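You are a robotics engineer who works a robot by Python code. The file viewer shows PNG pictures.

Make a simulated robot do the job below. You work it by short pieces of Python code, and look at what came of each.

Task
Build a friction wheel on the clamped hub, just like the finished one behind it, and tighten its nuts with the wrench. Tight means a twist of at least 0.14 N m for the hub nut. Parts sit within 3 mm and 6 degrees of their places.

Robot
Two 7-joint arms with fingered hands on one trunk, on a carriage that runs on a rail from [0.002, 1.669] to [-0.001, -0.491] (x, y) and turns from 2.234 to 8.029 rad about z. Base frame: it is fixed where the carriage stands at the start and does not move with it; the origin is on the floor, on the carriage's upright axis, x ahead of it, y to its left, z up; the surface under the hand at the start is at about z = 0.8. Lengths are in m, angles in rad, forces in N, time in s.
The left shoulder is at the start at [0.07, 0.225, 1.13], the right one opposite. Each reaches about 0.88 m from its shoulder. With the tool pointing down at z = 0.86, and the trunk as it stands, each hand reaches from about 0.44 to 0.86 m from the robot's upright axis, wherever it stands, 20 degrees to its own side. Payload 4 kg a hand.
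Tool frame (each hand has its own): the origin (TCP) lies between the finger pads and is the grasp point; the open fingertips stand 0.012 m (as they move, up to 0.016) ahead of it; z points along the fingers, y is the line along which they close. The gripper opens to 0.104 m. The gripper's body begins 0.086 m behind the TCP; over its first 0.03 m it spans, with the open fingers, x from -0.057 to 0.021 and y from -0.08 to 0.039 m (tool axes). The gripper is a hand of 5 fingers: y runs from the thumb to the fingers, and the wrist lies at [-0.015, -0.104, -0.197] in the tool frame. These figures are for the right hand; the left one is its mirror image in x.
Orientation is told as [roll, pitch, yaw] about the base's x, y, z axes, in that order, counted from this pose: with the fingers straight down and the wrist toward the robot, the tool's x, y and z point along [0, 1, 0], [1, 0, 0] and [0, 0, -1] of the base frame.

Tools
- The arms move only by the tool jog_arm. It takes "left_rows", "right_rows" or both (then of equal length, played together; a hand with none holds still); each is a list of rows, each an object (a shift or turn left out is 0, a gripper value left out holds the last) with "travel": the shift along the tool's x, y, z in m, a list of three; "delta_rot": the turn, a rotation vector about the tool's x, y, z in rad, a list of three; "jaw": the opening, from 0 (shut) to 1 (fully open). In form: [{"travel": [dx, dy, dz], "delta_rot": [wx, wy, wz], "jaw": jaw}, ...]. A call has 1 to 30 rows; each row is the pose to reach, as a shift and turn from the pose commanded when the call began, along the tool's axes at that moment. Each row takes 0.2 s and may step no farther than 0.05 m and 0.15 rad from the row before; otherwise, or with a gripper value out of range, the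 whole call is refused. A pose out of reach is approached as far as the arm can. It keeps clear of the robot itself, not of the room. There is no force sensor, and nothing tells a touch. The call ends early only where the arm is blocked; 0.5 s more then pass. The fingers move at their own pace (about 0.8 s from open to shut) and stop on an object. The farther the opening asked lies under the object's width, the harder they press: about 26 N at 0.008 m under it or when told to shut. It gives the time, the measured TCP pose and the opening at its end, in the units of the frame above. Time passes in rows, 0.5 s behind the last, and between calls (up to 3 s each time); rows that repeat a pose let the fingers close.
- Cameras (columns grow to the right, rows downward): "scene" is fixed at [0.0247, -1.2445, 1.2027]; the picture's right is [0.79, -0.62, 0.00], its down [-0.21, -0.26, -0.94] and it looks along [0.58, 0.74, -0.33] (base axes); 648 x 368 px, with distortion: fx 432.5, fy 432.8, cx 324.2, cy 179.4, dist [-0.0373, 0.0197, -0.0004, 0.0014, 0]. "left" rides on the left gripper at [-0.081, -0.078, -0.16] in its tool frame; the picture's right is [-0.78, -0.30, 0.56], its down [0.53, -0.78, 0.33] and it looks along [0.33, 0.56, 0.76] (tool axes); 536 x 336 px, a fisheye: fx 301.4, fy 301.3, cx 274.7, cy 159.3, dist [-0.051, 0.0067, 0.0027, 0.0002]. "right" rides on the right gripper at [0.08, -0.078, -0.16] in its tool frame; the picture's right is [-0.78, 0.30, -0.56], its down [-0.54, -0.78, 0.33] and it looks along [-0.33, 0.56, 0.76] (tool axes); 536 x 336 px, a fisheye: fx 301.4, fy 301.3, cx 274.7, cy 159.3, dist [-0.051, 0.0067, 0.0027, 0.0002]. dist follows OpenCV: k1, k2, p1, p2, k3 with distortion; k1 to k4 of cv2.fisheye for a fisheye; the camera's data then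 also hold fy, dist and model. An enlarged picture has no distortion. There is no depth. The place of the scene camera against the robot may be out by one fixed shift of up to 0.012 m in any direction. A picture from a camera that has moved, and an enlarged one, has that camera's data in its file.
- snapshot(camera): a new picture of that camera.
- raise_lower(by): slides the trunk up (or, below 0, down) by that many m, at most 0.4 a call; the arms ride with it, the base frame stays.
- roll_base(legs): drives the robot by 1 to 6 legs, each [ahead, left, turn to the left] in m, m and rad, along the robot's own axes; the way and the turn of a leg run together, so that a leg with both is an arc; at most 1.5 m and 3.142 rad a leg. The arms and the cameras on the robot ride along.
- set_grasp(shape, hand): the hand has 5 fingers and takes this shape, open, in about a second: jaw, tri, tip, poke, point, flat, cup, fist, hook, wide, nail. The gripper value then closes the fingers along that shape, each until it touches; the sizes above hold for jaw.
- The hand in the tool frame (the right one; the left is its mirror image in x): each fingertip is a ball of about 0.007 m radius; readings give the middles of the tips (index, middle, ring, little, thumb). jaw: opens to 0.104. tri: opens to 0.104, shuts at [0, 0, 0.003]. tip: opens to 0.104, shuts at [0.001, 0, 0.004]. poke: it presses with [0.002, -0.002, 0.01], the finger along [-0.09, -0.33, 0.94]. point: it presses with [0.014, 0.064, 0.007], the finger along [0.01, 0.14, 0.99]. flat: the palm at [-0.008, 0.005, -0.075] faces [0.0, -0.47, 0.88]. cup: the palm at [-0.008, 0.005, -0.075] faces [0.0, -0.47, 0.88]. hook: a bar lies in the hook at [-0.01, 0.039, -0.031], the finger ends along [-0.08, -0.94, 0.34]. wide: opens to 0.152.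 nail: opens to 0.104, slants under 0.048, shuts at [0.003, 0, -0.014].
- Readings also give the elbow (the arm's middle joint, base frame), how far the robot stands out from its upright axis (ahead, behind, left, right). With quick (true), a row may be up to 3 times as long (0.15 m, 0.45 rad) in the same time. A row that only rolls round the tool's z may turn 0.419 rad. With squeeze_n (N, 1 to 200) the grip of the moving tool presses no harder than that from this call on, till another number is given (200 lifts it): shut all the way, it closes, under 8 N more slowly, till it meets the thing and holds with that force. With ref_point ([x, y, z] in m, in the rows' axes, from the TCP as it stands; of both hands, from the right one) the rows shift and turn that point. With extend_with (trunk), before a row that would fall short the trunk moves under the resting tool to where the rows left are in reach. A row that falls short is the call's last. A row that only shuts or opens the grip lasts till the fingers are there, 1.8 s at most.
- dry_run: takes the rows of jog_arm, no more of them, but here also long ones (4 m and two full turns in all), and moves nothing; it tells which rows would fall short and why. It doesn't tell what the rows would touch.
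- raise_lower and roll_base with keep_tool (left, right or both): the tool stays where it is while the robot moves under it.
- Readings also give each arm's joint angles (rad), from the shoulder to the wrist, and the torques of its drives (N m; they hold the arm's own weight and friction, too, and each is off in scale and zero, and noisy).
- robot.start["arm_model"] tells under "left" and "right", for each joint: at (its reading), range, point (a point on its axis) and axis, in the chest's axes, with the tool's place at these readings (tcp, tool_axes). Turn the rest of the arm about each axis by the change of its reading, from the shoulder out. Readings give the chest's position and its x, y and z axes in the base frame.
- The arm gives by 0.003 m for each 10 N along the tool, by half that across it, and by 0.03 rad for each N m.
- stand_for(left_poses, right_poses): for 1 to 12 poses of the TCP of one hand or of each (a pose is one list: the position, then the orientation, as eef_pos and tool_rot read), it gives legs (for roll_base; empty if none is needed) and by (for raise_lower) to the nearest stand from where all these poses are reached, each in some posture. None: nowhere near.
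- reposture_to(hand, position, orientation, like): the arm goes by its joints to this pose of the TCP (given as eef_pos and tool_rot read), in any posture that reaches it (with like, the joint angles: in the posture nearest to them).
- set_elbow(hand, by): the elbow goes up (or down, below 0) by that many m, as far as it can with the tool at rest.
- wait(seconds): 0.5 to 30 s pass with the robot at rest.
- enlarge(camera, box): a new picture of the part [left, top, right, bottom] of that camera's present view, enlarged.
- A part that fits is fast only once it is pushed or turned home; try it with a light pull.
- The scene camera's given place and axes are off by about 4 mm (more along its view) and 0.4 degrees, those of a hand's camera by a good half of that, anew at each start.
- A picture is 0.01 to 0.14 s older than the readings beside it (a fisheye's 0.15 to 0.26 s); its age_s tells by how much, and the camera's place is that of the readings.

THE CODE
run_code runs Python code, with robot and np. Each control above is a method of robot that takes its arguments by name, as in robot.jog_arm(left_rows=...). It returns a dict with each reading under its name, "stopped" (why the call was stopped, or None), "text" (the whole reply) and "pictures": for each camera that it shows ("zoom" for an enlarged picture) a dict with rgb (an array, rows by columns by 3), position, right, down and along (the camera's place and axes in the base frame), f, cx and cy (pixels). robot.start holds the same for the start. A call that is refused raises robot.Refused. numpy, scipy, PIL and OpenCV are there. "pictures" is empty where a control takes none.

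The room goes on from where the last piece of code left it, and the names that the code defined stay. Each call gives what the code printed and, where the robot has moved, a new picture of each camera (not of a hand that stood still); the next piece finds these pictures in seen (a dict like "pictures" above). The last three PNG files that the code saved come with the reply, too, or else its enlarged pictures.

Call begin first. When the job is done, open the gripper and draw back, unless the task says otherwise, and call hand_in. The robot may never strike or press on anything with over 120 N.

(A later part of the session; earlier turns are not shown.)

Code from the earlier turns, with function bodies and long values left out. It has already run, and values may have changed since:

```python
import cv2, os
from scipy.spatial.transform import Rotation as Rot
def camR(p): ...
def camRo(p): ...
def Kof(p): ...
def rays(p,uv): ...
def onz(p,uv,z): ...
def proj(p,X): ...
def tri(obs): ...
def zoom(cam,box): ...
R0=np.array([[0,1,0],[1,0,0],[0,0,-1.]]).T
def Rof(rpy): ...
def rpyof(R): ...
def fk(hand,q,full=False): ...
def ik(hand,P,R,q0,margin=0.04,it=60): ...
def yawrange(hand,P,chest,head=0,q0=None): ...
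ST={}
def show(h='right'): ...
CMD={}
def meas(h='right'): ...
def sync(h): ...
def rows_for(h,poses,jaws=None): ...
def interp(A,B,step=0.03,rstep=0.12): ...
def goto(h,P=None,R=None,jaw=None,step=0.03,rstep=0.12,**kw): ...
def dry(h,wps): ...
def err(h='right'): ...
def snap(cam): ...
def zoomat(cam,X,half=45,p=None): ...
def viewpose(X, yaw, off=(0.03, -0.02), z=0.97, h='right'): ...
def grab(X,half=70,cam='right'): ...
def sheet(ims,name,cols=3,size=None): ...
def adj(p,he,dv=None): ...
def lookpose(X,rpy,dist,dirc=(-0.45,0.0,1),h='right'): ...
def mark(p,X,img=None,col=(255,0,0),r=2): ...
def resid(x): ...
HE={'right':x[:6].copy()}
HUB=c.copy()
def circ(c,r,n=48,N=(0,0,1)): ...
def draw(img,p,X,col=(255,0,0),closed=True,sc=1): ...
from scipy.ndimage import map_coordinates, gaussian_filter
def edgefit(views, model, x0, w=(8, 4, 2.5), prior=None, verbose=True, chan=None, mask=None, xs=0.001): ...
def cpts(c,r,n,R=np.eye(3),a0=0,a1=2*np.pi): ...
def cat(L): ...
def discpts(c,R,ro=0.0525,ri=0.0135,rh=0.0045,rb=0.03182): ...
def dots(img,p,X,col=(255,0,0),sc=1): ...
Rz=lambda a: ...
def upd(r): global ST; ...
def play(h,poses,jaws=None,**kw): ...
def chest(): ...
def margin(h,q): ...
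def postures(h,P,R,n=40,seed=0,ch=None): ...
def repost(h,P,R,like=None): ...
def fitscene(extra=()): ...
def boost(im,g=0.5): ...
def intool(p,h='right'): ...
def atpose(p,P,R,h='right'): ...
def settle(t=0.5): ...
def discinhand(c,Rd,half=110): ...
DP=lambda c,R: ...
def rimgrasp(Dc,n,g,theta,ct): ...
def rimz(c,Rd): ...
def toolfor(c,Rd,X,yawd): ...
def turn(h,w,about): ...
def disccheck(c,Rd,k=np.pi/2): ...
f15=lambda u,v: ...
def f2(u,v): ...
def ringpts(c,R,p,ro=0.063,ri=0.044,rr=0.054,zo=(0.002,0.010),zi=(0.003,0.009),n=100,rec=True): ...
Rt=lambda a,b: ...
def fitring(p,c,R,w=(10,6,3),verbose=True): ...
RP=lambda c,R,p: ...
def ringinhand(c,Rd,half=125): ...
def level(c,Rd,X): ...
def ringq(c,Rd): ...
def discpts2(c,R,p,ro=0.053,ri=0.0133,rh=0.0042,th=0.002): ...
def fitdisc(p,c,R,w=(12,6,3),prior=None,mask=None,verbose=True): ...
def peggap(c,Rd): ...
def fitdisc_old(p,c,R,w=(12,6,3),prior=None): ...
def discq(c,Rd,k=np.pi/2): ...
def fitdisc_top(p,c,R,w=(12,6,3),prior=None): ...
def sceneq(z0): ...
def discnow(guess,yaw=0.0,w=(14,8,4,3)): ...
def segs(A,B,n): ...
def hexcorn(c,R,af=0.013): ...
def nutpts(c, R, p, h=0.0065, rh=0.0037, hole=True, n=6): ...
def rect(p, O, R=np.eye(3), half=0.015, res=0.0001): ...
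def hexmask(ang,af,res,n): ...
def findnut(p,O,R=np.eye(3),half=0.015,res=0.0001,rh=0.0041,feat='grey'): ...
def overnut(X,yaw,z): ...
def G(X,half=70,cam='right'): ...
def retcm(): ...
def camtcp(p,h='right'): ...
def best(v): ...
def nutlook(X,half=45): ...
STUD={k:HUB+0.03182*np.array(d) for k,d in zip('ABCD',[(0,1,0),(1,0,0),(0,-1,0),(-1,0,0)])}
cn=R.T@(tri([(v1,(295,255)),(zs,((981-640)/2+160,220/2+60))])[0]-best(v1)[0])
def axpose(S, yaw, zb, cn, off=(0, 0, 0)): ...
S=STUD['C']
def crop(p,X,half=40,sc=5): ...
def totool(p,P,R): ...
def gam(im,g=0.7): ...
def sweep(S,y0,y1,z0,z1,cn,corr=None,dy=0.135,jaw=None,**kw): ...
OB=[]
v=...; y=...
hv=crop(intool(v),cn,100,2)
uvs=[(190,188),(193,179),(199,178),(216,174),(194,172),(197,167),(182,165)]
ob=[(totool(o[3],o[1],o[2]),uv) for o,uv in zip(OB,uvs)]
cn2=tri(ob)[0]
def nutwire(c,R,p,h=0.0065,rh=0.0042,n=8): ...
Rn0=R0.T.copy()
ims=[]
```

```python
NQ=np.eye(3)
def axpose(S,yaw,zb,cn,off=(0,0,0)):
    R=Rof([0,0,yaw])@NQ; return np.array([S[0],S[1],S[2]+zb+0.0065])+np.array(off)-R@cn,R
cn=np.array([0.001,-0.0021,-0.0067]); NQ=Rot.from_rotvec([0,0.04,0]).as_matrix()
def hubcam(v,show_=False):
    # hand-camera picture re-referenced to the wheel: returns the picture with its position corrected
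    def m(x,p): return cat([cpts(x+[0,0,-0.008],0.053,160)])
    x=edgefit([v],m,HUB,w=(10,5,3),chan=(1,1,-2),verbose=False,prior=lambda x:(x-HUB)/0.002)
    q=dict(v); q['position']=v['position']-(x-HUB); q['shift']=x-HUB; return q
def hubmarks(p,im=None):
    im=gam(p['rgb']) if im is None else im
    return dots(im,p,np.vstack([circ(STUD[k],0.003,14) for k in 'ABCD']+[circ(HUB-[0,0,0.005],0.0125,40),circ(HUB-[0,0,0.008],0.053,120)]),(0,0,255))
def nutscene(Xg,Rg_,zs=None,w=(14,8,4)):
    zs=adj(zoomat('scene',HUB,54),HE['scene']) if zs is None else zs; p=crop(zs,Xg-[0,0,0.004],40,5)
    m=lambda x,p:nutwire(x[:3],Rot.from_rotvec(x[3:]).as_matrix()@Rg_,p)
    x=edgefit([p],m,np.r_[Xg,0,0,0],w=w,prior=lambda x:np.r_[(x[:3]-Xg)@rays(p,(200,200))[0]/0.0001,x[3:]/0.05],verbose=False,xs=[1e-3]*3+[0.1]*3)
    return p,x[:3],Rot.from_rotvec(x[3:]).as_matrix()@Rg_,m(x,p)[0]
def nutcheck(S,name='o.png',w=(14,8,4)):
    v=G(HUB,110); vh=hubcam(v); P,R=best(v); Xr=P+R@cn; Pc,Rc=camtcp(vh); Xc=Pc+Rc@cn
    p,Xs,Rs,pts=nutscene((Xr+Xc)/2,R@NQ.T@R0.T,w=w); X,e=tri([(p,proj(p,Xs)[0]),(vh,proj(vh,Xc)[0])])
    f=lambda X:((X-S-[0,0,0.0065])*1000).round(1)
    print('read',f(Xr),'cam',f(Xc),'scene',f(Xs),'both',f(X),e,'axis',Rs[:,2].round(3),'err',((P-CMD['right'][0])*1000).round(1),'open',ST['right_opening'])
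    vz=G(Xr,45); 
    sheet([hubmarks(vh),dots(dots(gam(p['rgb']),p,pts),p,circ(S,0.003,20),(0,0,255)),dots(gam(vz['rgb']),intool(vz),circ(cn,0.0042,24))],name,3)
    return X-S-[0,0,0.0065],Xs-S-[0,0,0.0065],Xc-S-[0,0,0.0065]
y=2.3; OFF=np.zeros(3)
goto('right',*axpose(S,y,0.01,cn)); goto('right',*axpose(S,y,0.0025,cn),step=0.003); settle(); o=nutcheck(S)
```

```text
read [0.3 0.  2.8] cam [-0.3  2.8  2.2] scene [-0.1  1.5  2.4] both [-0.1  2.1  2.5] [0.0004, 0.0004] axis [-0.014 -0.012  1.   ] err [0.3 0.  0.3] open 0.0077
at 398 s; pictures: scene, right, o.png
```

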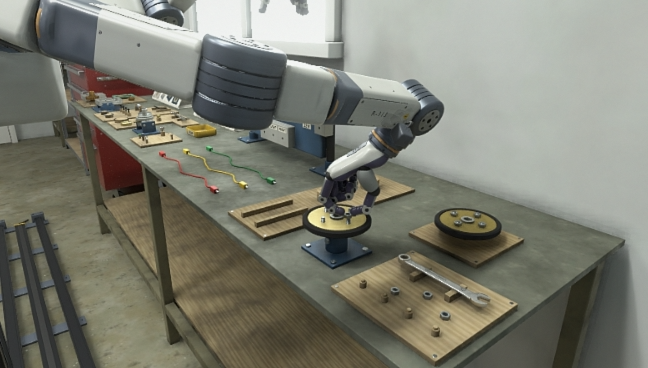

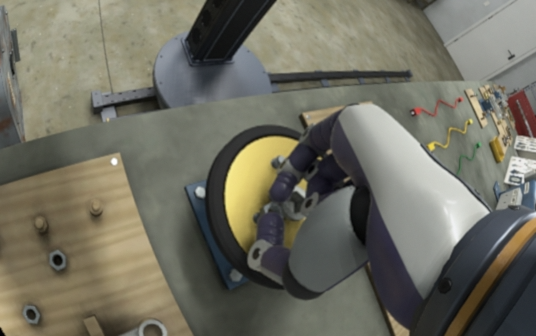

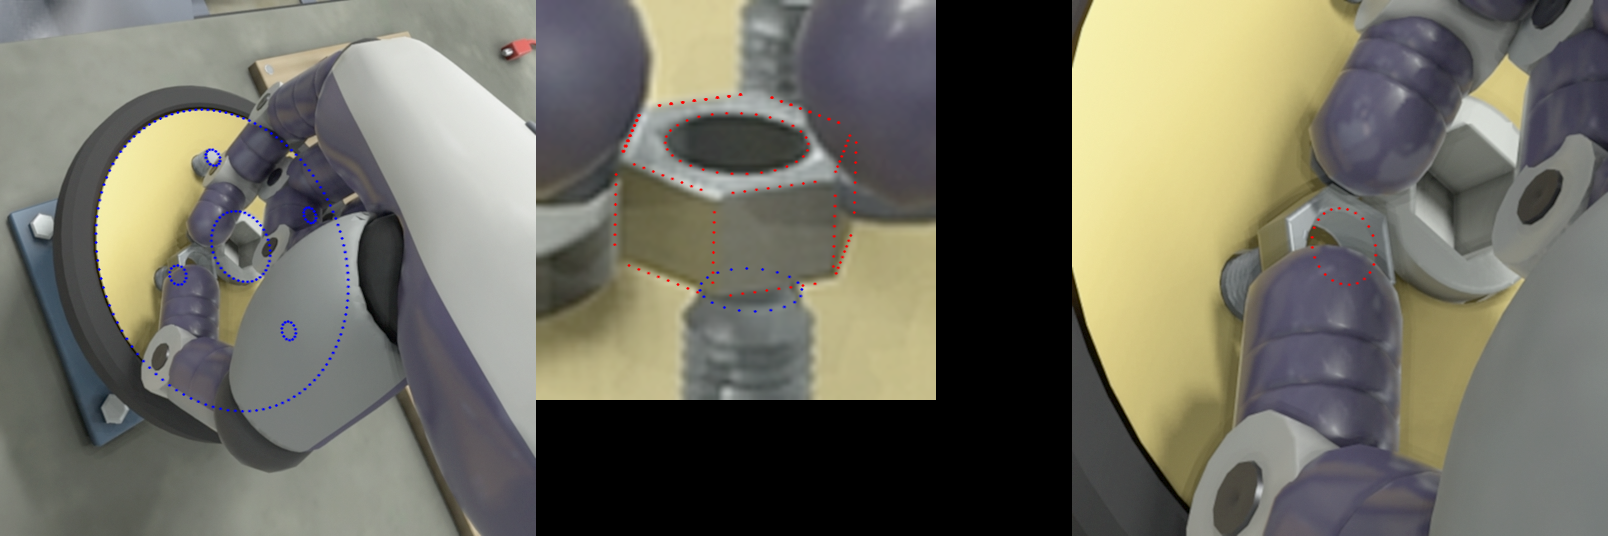

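```python
OFF=np.array([0.0001,-0.0018,0])
goto('right',*axpose(S,y,0.0012,cn,OFF),step=0.001); settle(); o=nutcheck(S); print(ST['robot x, y, heading'],ST['chest position'])
```

```text
read [ 0.1 -0.6  2. ] cam [-0.2  0.9  1.2] scene [ 0.  -0.1  1.2] both [0.  0.4 1.3] [0.0004, 0.0004] axis [-0.023 -0.017  1.   ] err [-0.   1.2  0.8] open 0.0077
[-0.0023, -0.2903, -0.001] [-0.0006, -0.2916, 1.2267]
at 400 s; pictures: scene, o.png
```

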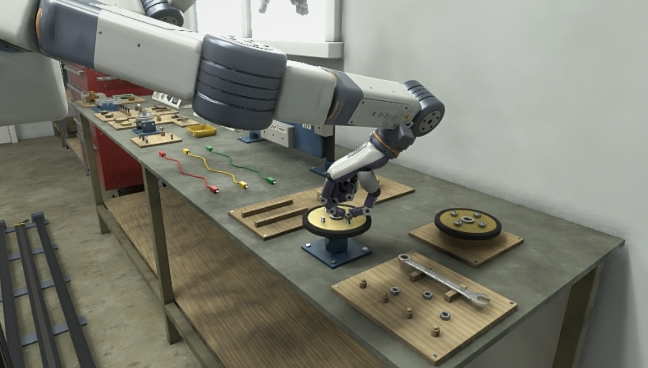

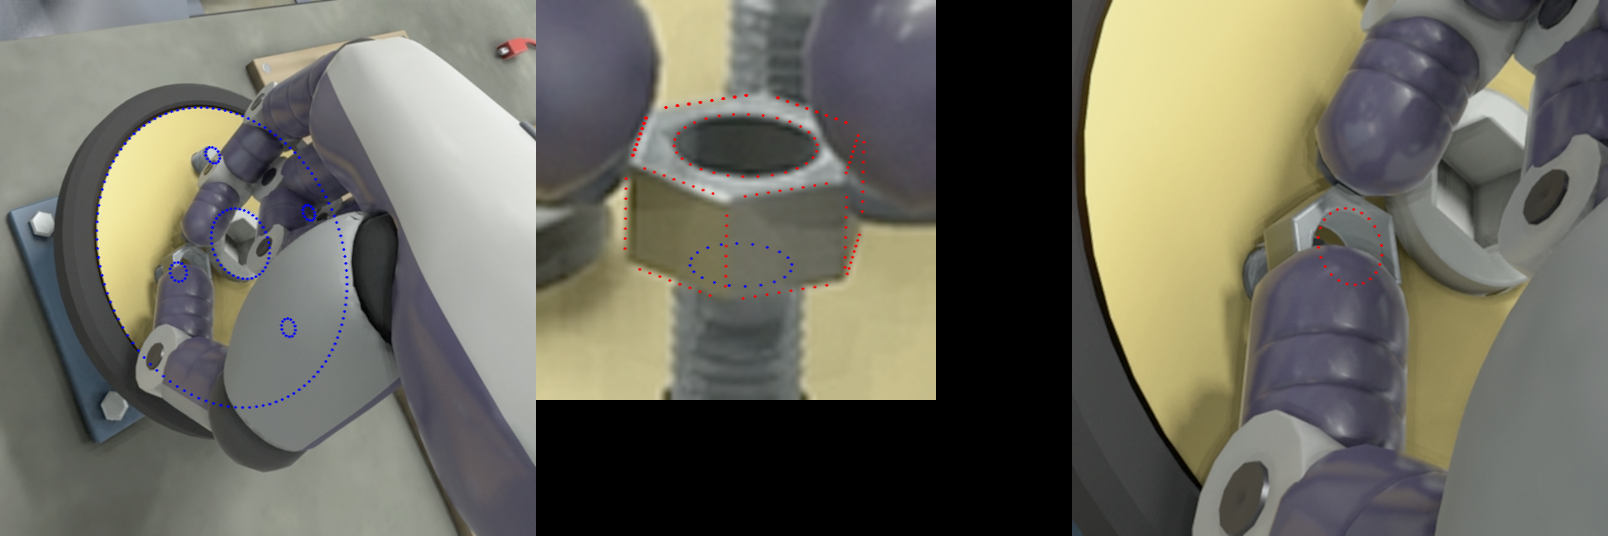

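```python
OFF=np.array([0.0,-0.002,0])
for zb in (-0.0005,-0.002,-0.003):
    goto('right',*axpose(S,y,zb,cn,OFF),step=0.0007); settle(); o=nutcheck(S,'o%d.png'%(zb*-1000)); print(ST['right_fingertips'][0],ST['right_fingertips'][4])
```

```text
read [-0.5 -1.7 -1. ] cam [-0.4  1.3 -1.2] scene [-0.1 -0.2 -0.6] both [-0.2  0.3 -0.5] [0.0005, 0.0005] axis [-0.016 -0.02   1.   ] err [-0.5  0.3 -0.5] open 0.0077
[0.0038, 0.0094, -0.0139] [0.0029, -0.0136, -0.0152]
read [-0.  -1.7 -2. ] cam [-0.2  1.  -1.7] scene [-0.1 -0.2 -1.6] both [-0.   0.6 -1.7] [0.0005, 0.0005] axis [-0.024 -0.015  1.   ] err [0.  0.3 0. ] open 0.0077
[0.0038, 0.0094, -0.0139] [0.0029, -0.0136, -0.0152]
read [-1.5  0.3 -2.9] cam [-1.3  3.1 -3.2] scene [-1.8  1.9 -3.3] both [-1.1  3.  -3.7] [0.0003, 0.0003] axis [ 0.07  -0.015  0.997] err [-1.5  2.3  0.1] open 0.0041
[0.0041, 0.0079, -0.0145] [0.0027, -0.0089, -0.0167]
at 404 s; pictures: scene, right, o0.png, o2.png, o3.png
```

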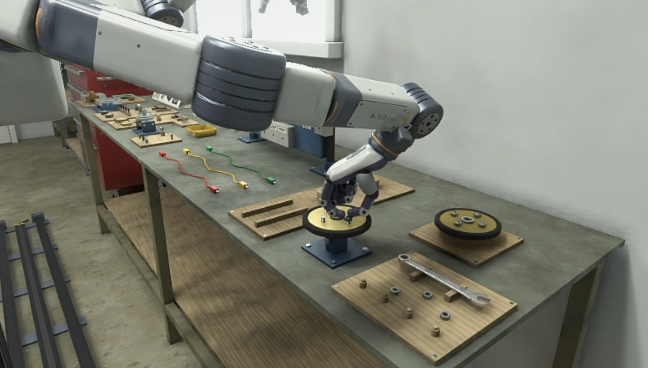

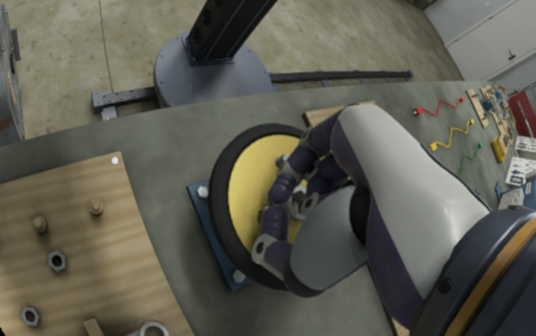

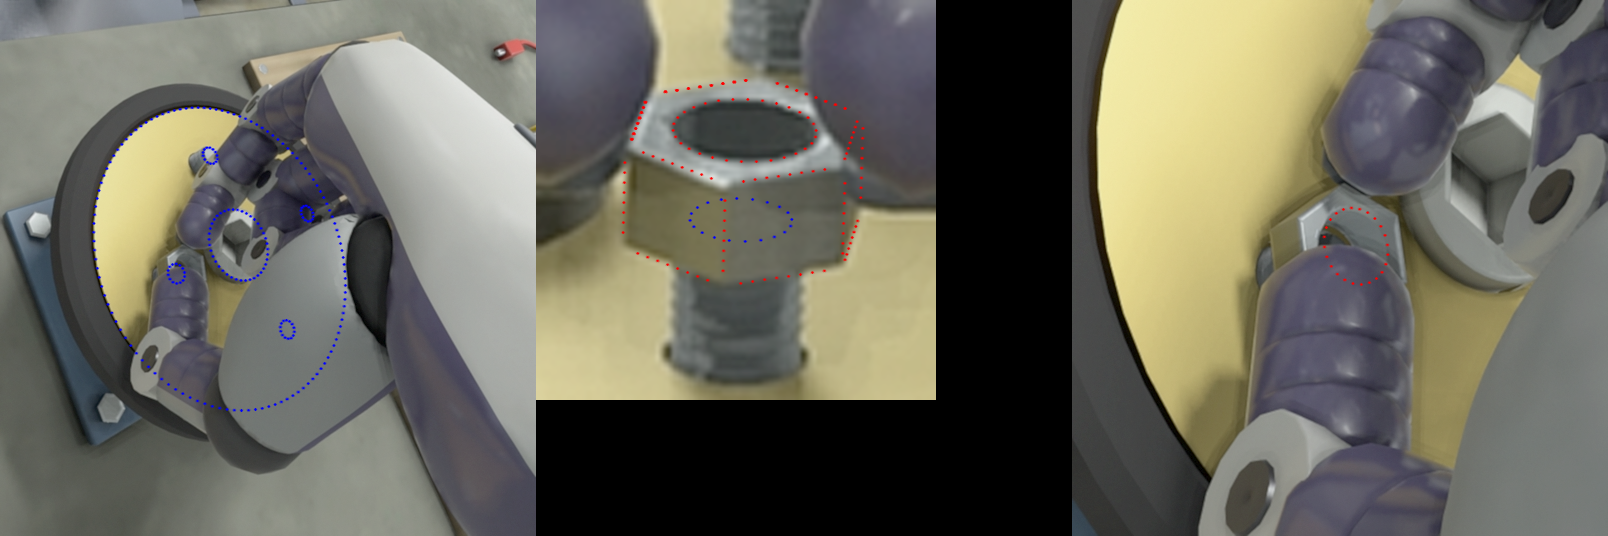

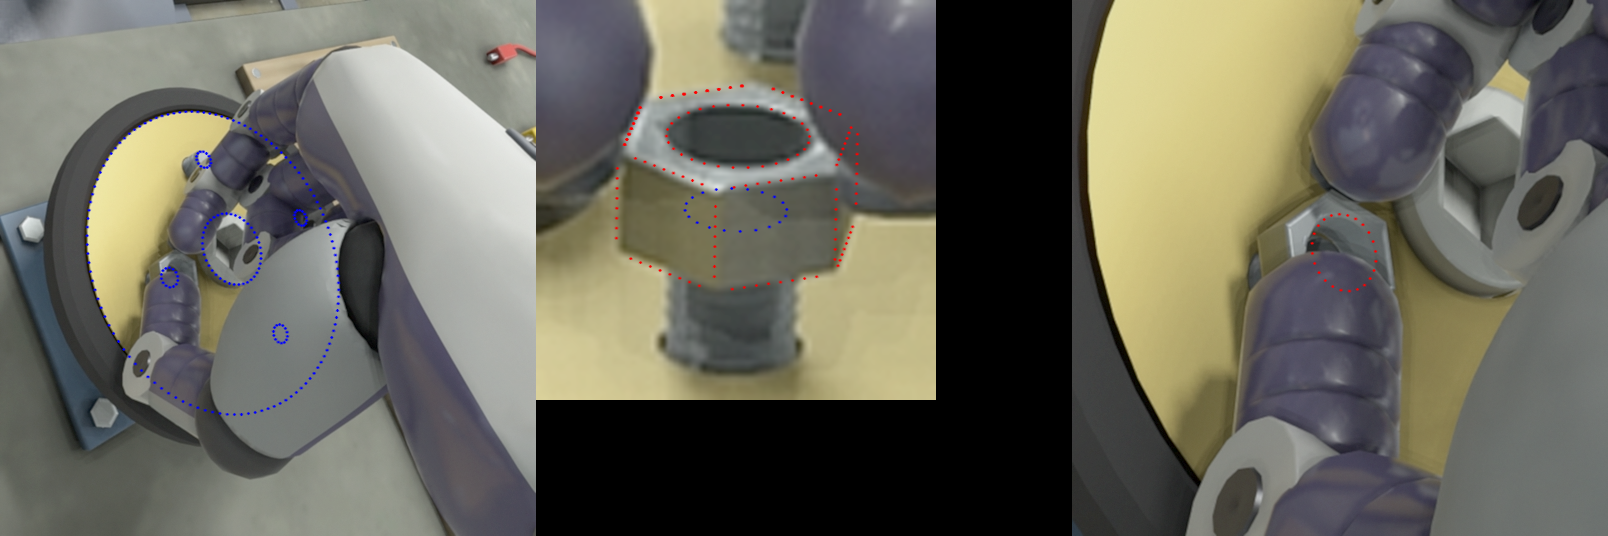

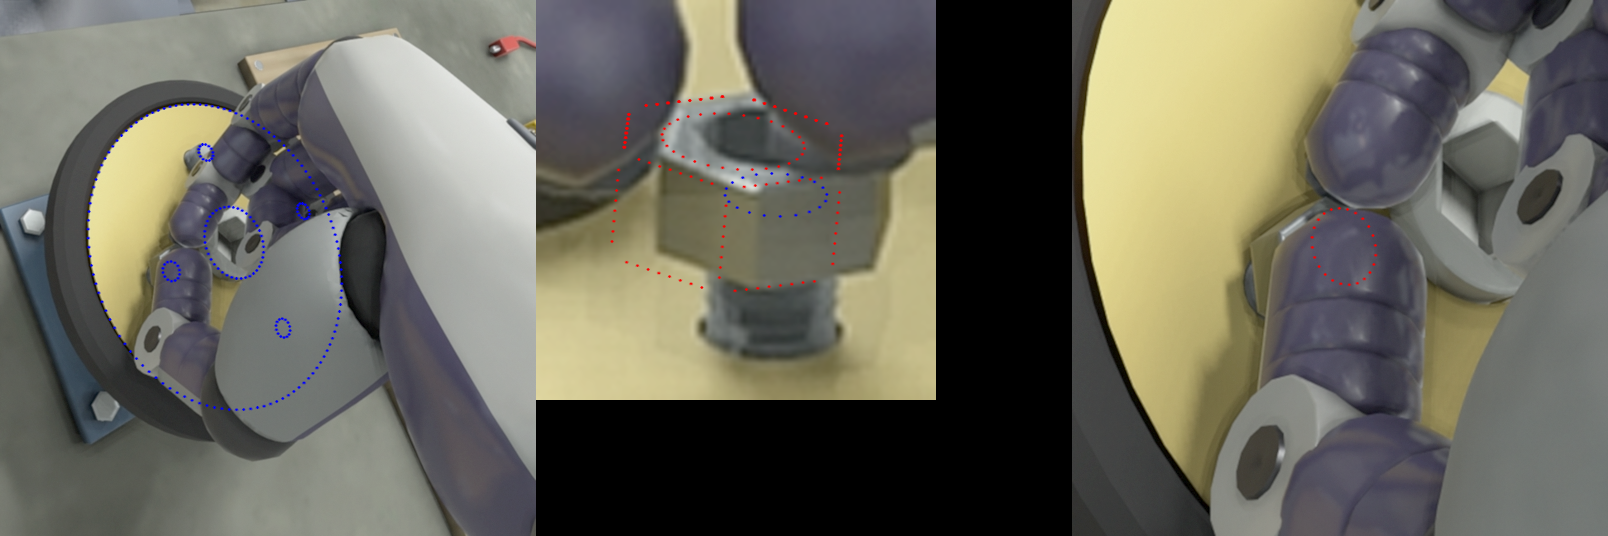

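```python
goto('right',jaw=0.24); settle()
def nutonstud(S,zb0=-0.003,ang0=None,zs=None,v=None,verbose=True):
    # fit height and hex angle of a nut standing on stud S from the scene camera
    zs=adj(zoomat('scene',HUB,54),HE['scene']) if zs is None else zs; p=crop(zs,S+[0,0,-0.001],40,5)
    im=gaussian_filter(p['rgb'].astype(float),(2,2,0)); gy,gx=np.gradient(im,axis=(0,1))
    best_=[]
    for zb in np.arange(-0.009,0.0005,0.0002):
        for a_ in np.radians(np.arange(0,60,2.5)):
            X,Xn=nutwire(S+[0,0,zb+0.0065],Rz(a_),p); uv=proj(p,X); t=proj(p,Xn)-uv; t/=np.linalg.norm(t,axis=1,keepdims=True)
            i=np.clip(np.round(uv[:,1]).astype(int),0,399); j=np.clip(np.round(uv[:,0]).astype(int),0,399)
            g=np.linalg.norm(gx[i,j]*t[:,1:2]-gy[i,j]*t[:,0:1],axis=1); best_.append((np.sqrt(np.minimum(g,8)).mean(),zb,a_))
    sc,zb,a_=max(best_)
    m=lambda x,p:nutwire(S+[x[2]*0.76,-x[2]*0.65,x[0]+0.0065],Rz(x[1]),p)
    x=edgefit([p],m,[zb,a_,0],w=(6,4),verbose=False,xs=[1e-3,0.1,1e-3])
    if verbose: print('nut bottom %.2f mm, angle %.1f, lateral %.2f, score %.2f'%(x[0]*1000,np.degrees(x[1])%60,x[2]*1000,sc))
    return x[0],x[1],dots(gam(p['rgb']),p,m(x,p)[0])
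zb,an,im=nutonstud(S); vz=G(S,45); print(np.degrees(y)%60)
sheet([im,gam(vz['rgb'])],'o.png',2)
```

```text
nut bottom -2.76 mm, angle 12.2, lateral -0.01, score 2.46
11.78029288008932
at 405 s; pictures: scene, right, o.png
```

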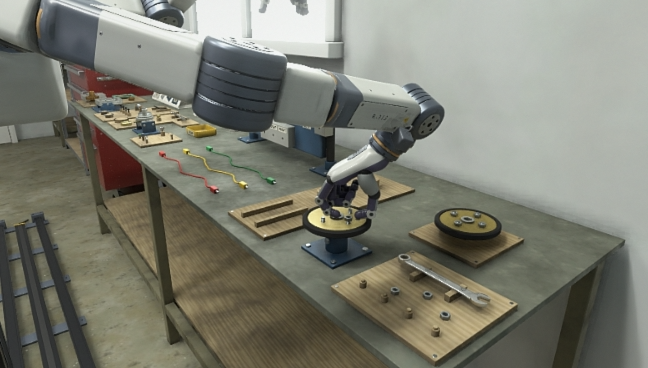

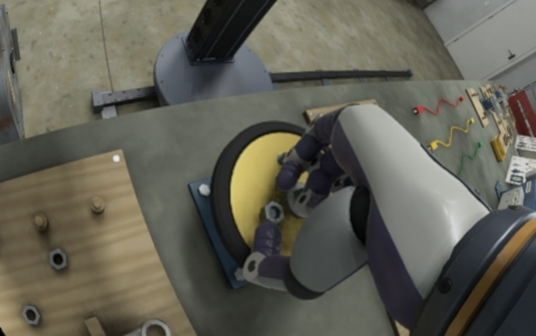

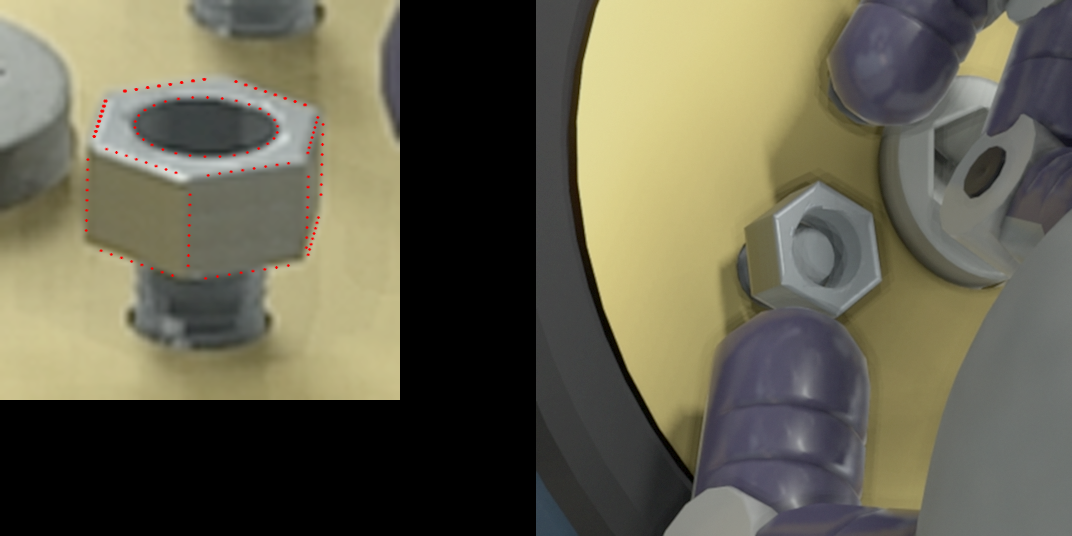

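```python
NQ=np.eye(3); cs=np.array([0.003,-0.0018,-0.0078])
def tcperr(S,zb,c_,verbose=True):
    v=G(HUB,110); vh=hubcam(v); Pc,Rc=camtcp(vh); P,R=best(v); tgt=S+[0,0,zb+0.0065]
    e=Pc+Rc@c_-tgt; er=P+R@c_-tgt
    e=e+(er[2]-e[2])*0.5*(tgt-vh['position'])/(tgt-vh['position'])[2]
    if verbose: print('axis err cam',(e*1000).round(1),'read',(er*1000).round(1),'open',ST['right_opening'])
    return e
y=2.307; zb=-0.0028
goto('right',*axpose(S,y,zb,cs,OFF),step=0.001); settle(); e=tcperr(S,zb,cs)
OFF=OFF-e*[0.8,0.8,0.5]; goto('right',*axpose(S,y,zb,cs,OFF),step=0.001); settle(); e=tcperr(S,zb,cs); print(OFF)
goto('right',jaw=0.0,squeeze_n=5); settle(); print(ST['right_fingertips'][0],ST['right_fingertips'][4]); e=tcperr(S,zb,cs)
ims=[nutonstud(S)[2]]
for k in range(3):
    y2=y-np.pi/3; z2=zb-0.00125/6
    sweep(S,y,y2,zb,z2,cs,corr=lambda y:OFF); y,zb=y2,z2; settle(); e=tcperr(S,zb,cs); print(ST['right_fingertips'][0],ST['right_fingertips'][4]); ims.append(nutonstud(S)[2]); 
    ims.append(gam(G(S,45)['rgb'])[68:468,68:468])
sheet(ims,'o.png',4)
```

```text
axis err cam [ 0.5 -0.4  0.2] read [ 0.4 -2.5  0.7] open 0.0246
axis err cam [ 0.2  0.9 -0.5] read [ 0.5 -1.1 -0. ] open 0.0246
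[-0.0004 -0.0017 -0.0001]
[0.0036, 0.0096, -0.0128] [0.0032, -0.0145, -0.0148]
axis err cam [-0.   1.5 -0.1] read [-0.1 -0.4  0.6] open 0.0075
nut bottom -2.74 mm, angle 12.2, lateral -0.08, score 2.18
axis err cam [ 1.1  0.6 -0.1] read [ 0.5 -1.4 -0.1] open 0.0074
[0.0036, 0.0096, -0.0128] [0.0012, -0.0127, -0.0159]
nut bottom -2.85 mm, angle 16.2, lateral -0.10, score 1.73
axis err cam [ 1.4 -1.1  0.4] read [ 0.6 -0.7 -0. ] open 0.0066
[0.0036, 0.0096, -0.0128] [0.0023, -0.0129, -0.0155]
nut bottom -3.22 mm, angle 17.9, lateral -0.12, score 1.61
axis err cam [-0.7 -2.9  0.4] read [-0.8 -2.5  0.1] open 0.0065
[0.0034, 0.0079, -0.0134] [0.0031, -0.0146, -0.0143]
nut bottom -3.35 mm, angle 19.1, lateral -0.12, score 2.15
at 417 s; pictures: scene, right, o.png
```

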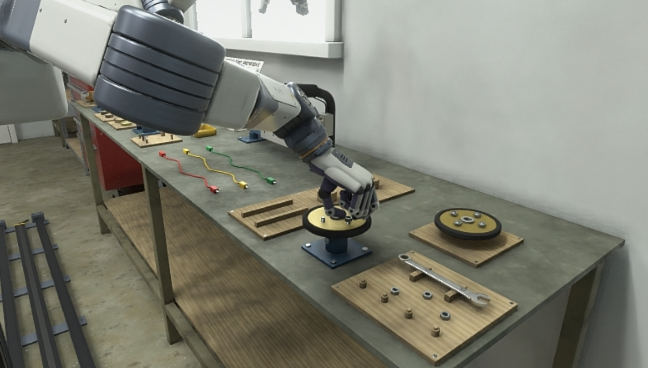

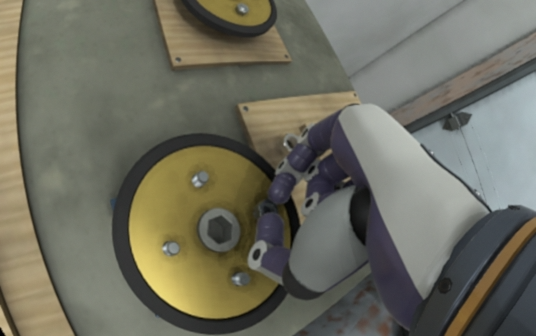

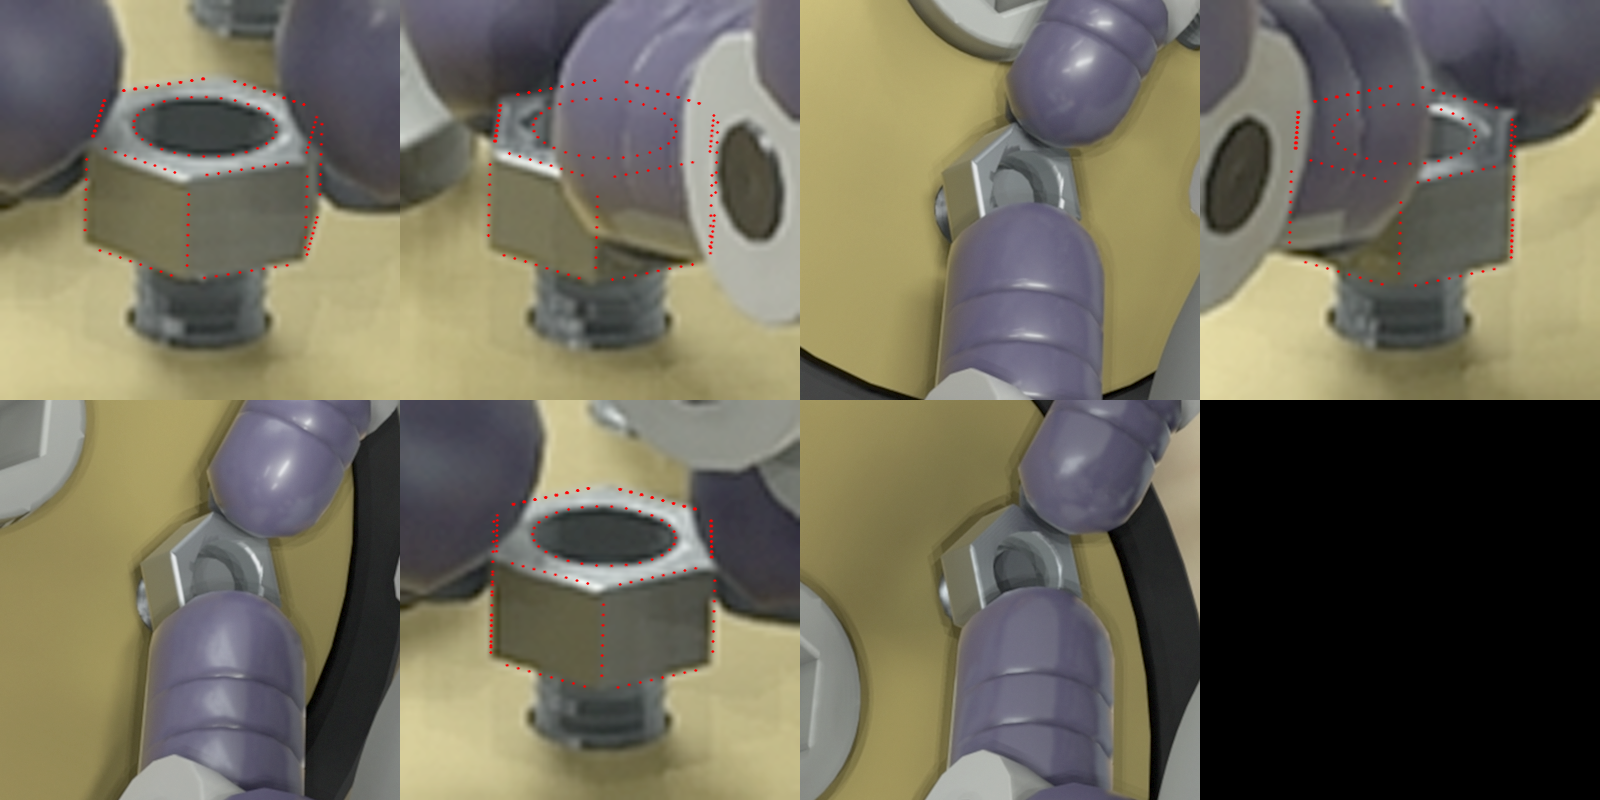

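```python
cs=np.array([0.003,-0.0022,-0.0075]); YEND=-1.5
def backswing(S,y,zb,y1=2.25):
    goto('right',jaw=0.24)
    goto('right',*axpose(S,y,zb+0.008,cs,OFF),step=0.004)
    sweep(S,y,y1,zb+0.008,zb+0.008,cs,corr=lambda y:OFF); settle()
    return y1
def stroke(S,y,zb,an,yend=YEND,sq=5,ymax=2.7):
    global OFF
    y1=an+np.pi/3*np.floor((ymax-an)/(np.pi/3))
    sweep(S,y,y1,zb+0.008,zb+0.008,cs,corr=lambda y:OFF)
    goto('right',*axpose(S,y1,zb,cs,OFF),step=0.003); settle(); e=tcperr(S,zb,cs,False)
    if np.abs(e).max()>0.0009:
        OFF=OFF-np.clip(e,-0.002,0.002)*[0.6,0.6,0.5]; goto('right',*axpose(S,y1,zb,cs,OFF),step=0.002)
    goto('right',jaw=0.0,squeeze_n=sq); settle(); o0=ST['right_opening']
    if callable(yend): yend=yend(y1)
    z2=max(zb-0.00125*(y1-yend)/(2*np.pi),-0.008)
    sweep(S,y1,yend,zb,z2,cs,corr=lambda y:OFF); settle(); e2=tcperr(S,z2,cs,False)
    print('stroke %.0f deg, e0'%np.degrees(y1-yend),(e*1000).round(1),'e1',(e2*1000).round(1),'open',o0,ST['right_opening'],'expect angle %.1f z %.2f'%(np.degrees(yend)%60,z2*1000),'elbow',ST['right_elbow'],'OFF',(OFF*1000).round(1))
    return yend,z2
OFF=np.array([-0.0005,-0.0016,0.0]); ims=[]
for k in range(3):
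    y=backswing(S,y,zb); zb,an,im=nutonstud(S); ims.append(im)
    y,zb=stroke(S,y,zb,an); ims.append(gam(G(S,45)['rgb'])[68:468,68:468])
y=backswing(S,y,zb); zb,an,im=nutonstud(S); ims.append(im)
sheet(ims,'o.png',4)
```

```text
nut bottom -3.30 mm, angle 17.7, lateral -0.09, score 2.57
stroke 224 deg, e0 [-1.4  0.6 -1.1] e1 [-2.1 -0.8  1.1] open 0.0079 0.0066 expect angle 34.1 z -4.07 elbow [0.2077, -0.8133, 1.1251] OFF [ 0.3 -2.   0.5]
nut bottom -4.09 mm, angle 41.4, lateral -0.20, score 2.39
stroke 187 deg, e0 [ 1.1 -0.4  1.4] e1 [-1.8 -1.   0.9] open 0.0069 0.0066 expect angle 34.1 z -4.75 elbow [0.2075, -0.8138, 1.1262] OFF [-0.3 -1.7 -0.2]
nut bottom -4.70 mm, angle 40.0, lateral -0.18, score 2.29
stroke 186 deg, e0 [-0.1  1.9 -0.1] e1 [-2.3 -1.7  0.3] open 0.0063 0.0063 expect angle 34.1 z -5.35 elbow [0.2067, -0.81, 1.1233] OFF [-0.2 -2.9 -0.1]
nut bottom -5.32 mm, angle 41.3, lateral -0.19, score 2.29
at 490 s; pictures: scene, right, o.png
```

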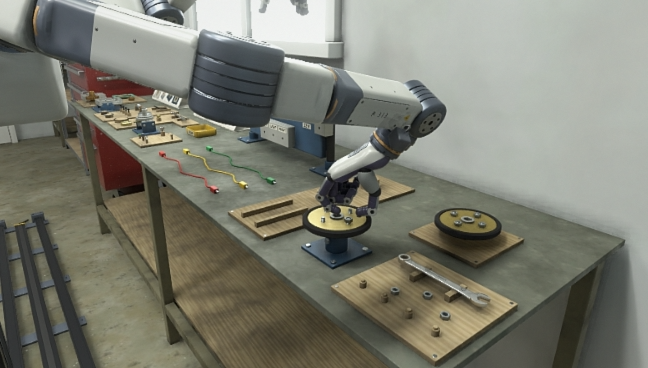

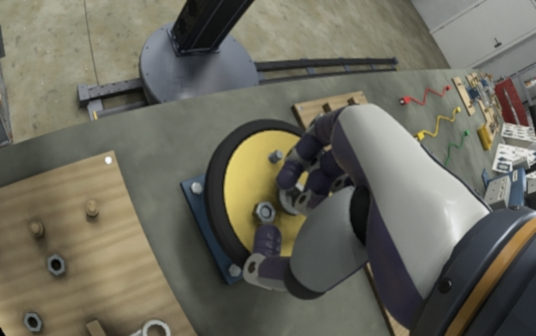

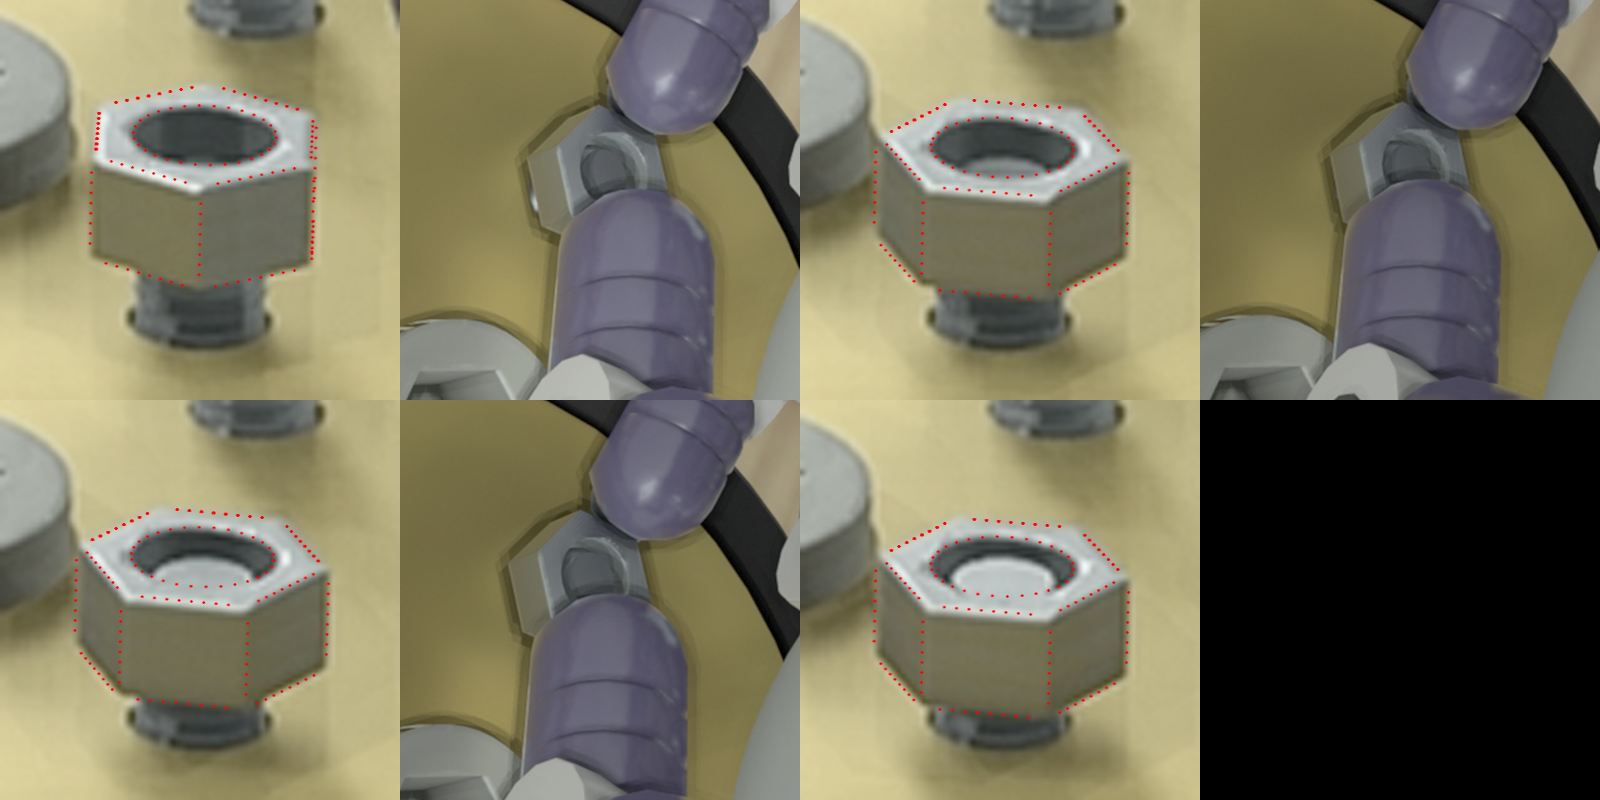

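```python
ims=[]; OFF=np.array([0.0003,-0.002,0.0])
for k in range(3):
    y,zb=stroke(S,y,zb,an,ymax=2.86,yend=lambda y1:max(YEND,y1-(zb+0.0077)/0.00125*2*np.pi)); ims.append(gam(G(S,45)['rgb'])[68:468,68:468])
    y=backswing(S,y,zb); zb,an,im=nutonstud(S); ims.append(im)
sheet(ims,'o.png',4)
```

```text
stroke 247 deg, e0 [-1.   0.  -1.1] e1 [-1.4 -1.3  1.6] open 0.0074 0.0064 expect angle 34.1 z -6.18 elbow [0.2075, -0.8094, 1.1248] OFF [ 0.9 -2.   0.6]
nut bottom -6.15 mm, angle 40.3, lateral -0.19, score 2.31
stroke 246 deg, e0 [-0.3  0.8  0.8] e1 [-0.7 -2.5  1.4] open 0.007 0.0002 expect angle 34.1 z -7.00 elbow [0.209, -0.8102, 1.1286] OFF [ 0.9 -2.   0.6]
nut bottom -7.01 mm, angle 45.6, lateral -0.20, score 2.31
stroke 192 deg, e0 [0.7 1.2 1.3] e1 [-1.9 -0.8  1.6] open 0.0067 0.0036 expect angle 34.1 z -7.67 elbow [0.2087, -0.807, 1.1291] OFF [ 0.5 -2.7 -0.1]
nut bottom -7.65 mm, angle 41.6, lateral -0.20, score 2.24
at 557 s; pictures: scene, o.png
```

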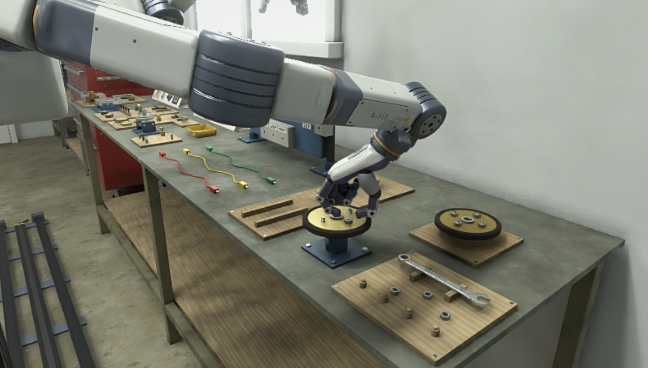

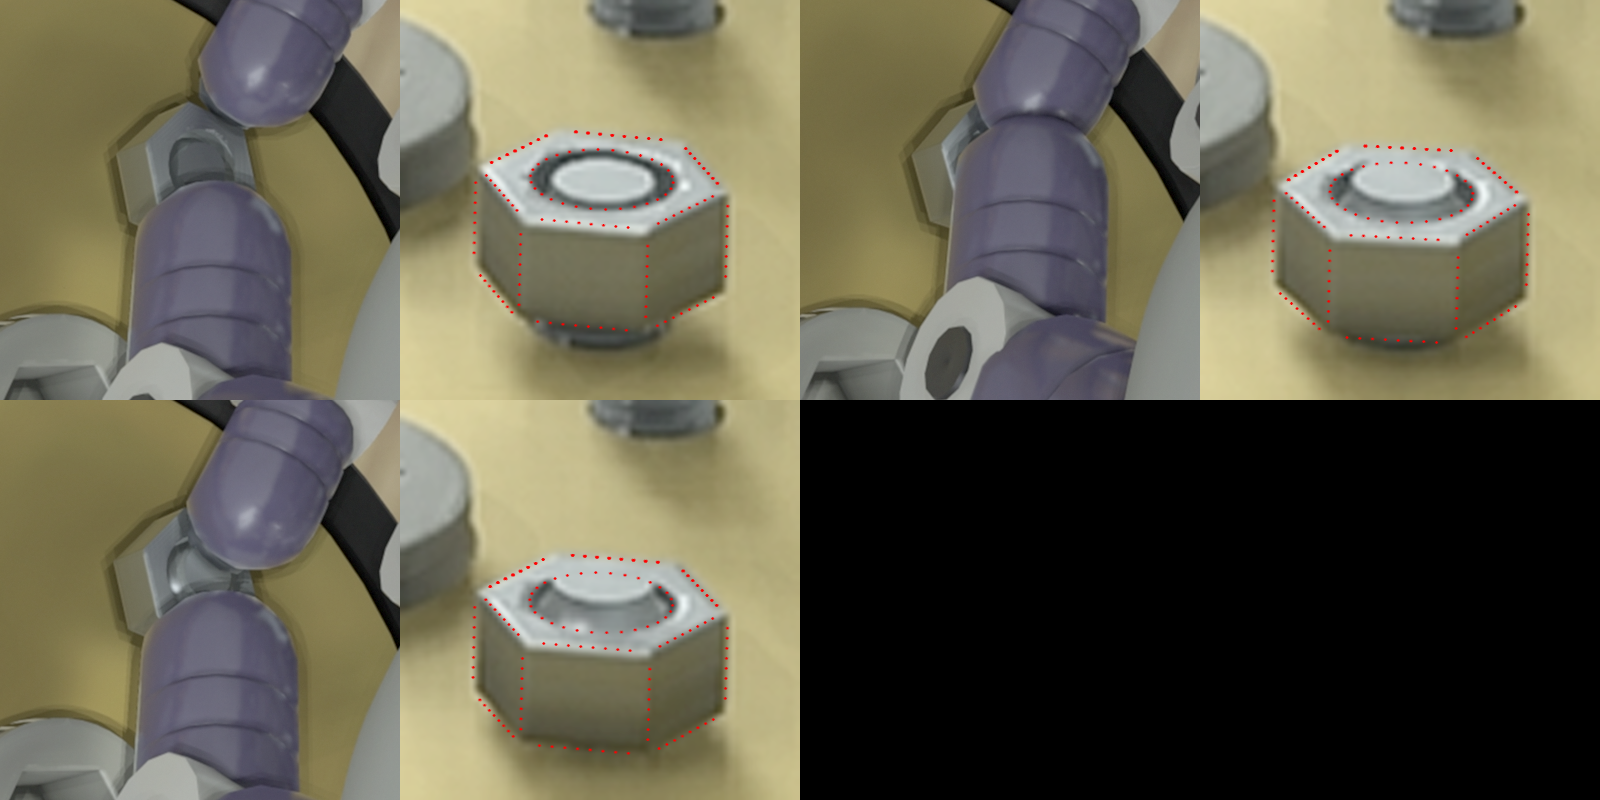

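```python
cs=np.array([0.003,-0.0022,-0.0082])
def corr(y): return OFF+np.clip((2.4-y)/3.9,0,1)*np.array([0.0012,0.001,-0.0012])
def stroke(S,y,zb,an,yend=YEND,sq=5,ymax=2.86):
    global OFF
    y1=an+np.pi/3*np.floor((ymax-an)/(np.pi/3))
    sweep(S,y,y1,zb+0.008,zb+0.008,cs,corr=corr)
    goto('right',*axpose(S,y1,zb,cs,corr(y1)),step=0.003); settle(); e=tcperr(S,zb,cs,False)
    if np.abs(e).max()>0.0009:
        OFF=OFF-np.clip(e,-0.002,0.002)*[0.5,0.5,0.5]; goto('right',*axpose(S,y1,zb,cs,corr(y1)),step=0.002)
    goto('right',jaw=0.0,squeeze_n=sq); settle(); o0=ST['right_opening']
    if callable(yend): yend=yend(y1)
    z2=max(zb-0.00125*(y1-yend)/(2*np.pi),-0.008)
    sweep(S,y1,yend,zb,z2,cs,corr=corr); settle(); e2=tcperr(S,z2,cs,False)
    print('stroke %.0f deg, e0'%np.degrees(y1-yend),(e*1000).round(1),'e1',(e2*1000).round(1),'open',o0,ST['right_opening'],'expect angle %.1f z %.2f'%(np.degrees(yend)%60,z2*1000),'elbow',ST['right_elbow'],'OFF',(OFF*1000).round(1))
    return yend,z2
def backswing(S,y,zb,y1=2.25):
    goto('right',jaw=0.24)
    goto('right',*axpose(S,y,zb+0.008,cs,corr(y)),step=0.004)
    sweep(S,y,y1,zb+0.008,zb+0.008,cs,corr=corr); settle()
    return y1
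def snug(S,y,zb,an,n=8,deg=45):
    ims=[]
    for k in range(n):
        a0=an; y,zb=stroke(S,y,zb,an,yend=lambda y1:y1-np.radians(deg+7)); ims.append(gam(G(S,45)['rgb'])[68:468,68:468])
        y=backswing(S,y,zb); zb,an,im=nutonstud(S); ims.append(im)
        d=(np.degrees(a0-an)+5)%60-5; print('turned %.1f'%d)
        if d<deg-15: break
    sheet(ims[-8:],'o.png',4)
    return y,zb,an
y,zb,an=snug(S,y,zb,an,5)
```

```text
stroke 52 deg, e0 [-1.  -0.3 -0.1] e1 [1.5 0.4 1. ] open 0.0075 0.0075 expect angle 49.6 z -7.83 elbow [0.2298, -0.8066, 1.1429] OFF [ 1.  -2.6 -0. ]
nut bottom -7.74 mm, angle 48.2, lateral -0.07, score 2.24
turned 53.4
stroke 52 deg, e0 [ 3.  -0.2  0.4] e1 [ 1.9 -0.7  1.6] open 0.008 0.0076 expect angle 56.2 z -7.92 elbow [0.144, -0.8445, 1.1712] OFF [-0.  -2.5 -0.3]
nut bottom -7.88 mm, angle 1.1, lateral -0.06, score 2.26
turned 47.2
stroke 52 deg, e0 [-0.3  0.6  0.1] e1 [1.8 0.2 0.4] open 0.0068 0.0066 expect angle 9.1 z -8.00 elbow [0.1627, -0.837, 1.1613] OFF [-0.  -2.5 -0.3]
nut bottom -8.05 mm, angle 14.6, lateral -0.10, score 2.36
turned 46.5
stroke 52 deg, e0 [-1.4  0.2  0.6] e1 [1.  0.7 0.1] open 0.0079 0.0072 expect angle 22.6 z -8.00 elbow [0.1861, -0.8286, 1.1528] OFF [ 0.7 -2.6 -0.6]
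nut bottom -8.17 mm, angle 23.3, lateral -0.07, score 2.33
turned 51.3
stroke 52 deg, e0 [0.2 0.1 0. ] e1 [0.8 0.6 0.2] open 0.0069 0.0068 expect angle 31.3 z -8.00 elbow [0.1965, -0.8184, 1.1453] OFF [ 0.7 -2.6 -0.6]
nut bottom -8.39 mm, angle 30.7, lateral -0.04, score 2.29
turned 52.6
at 616 s; pictures: scene, o.png
```

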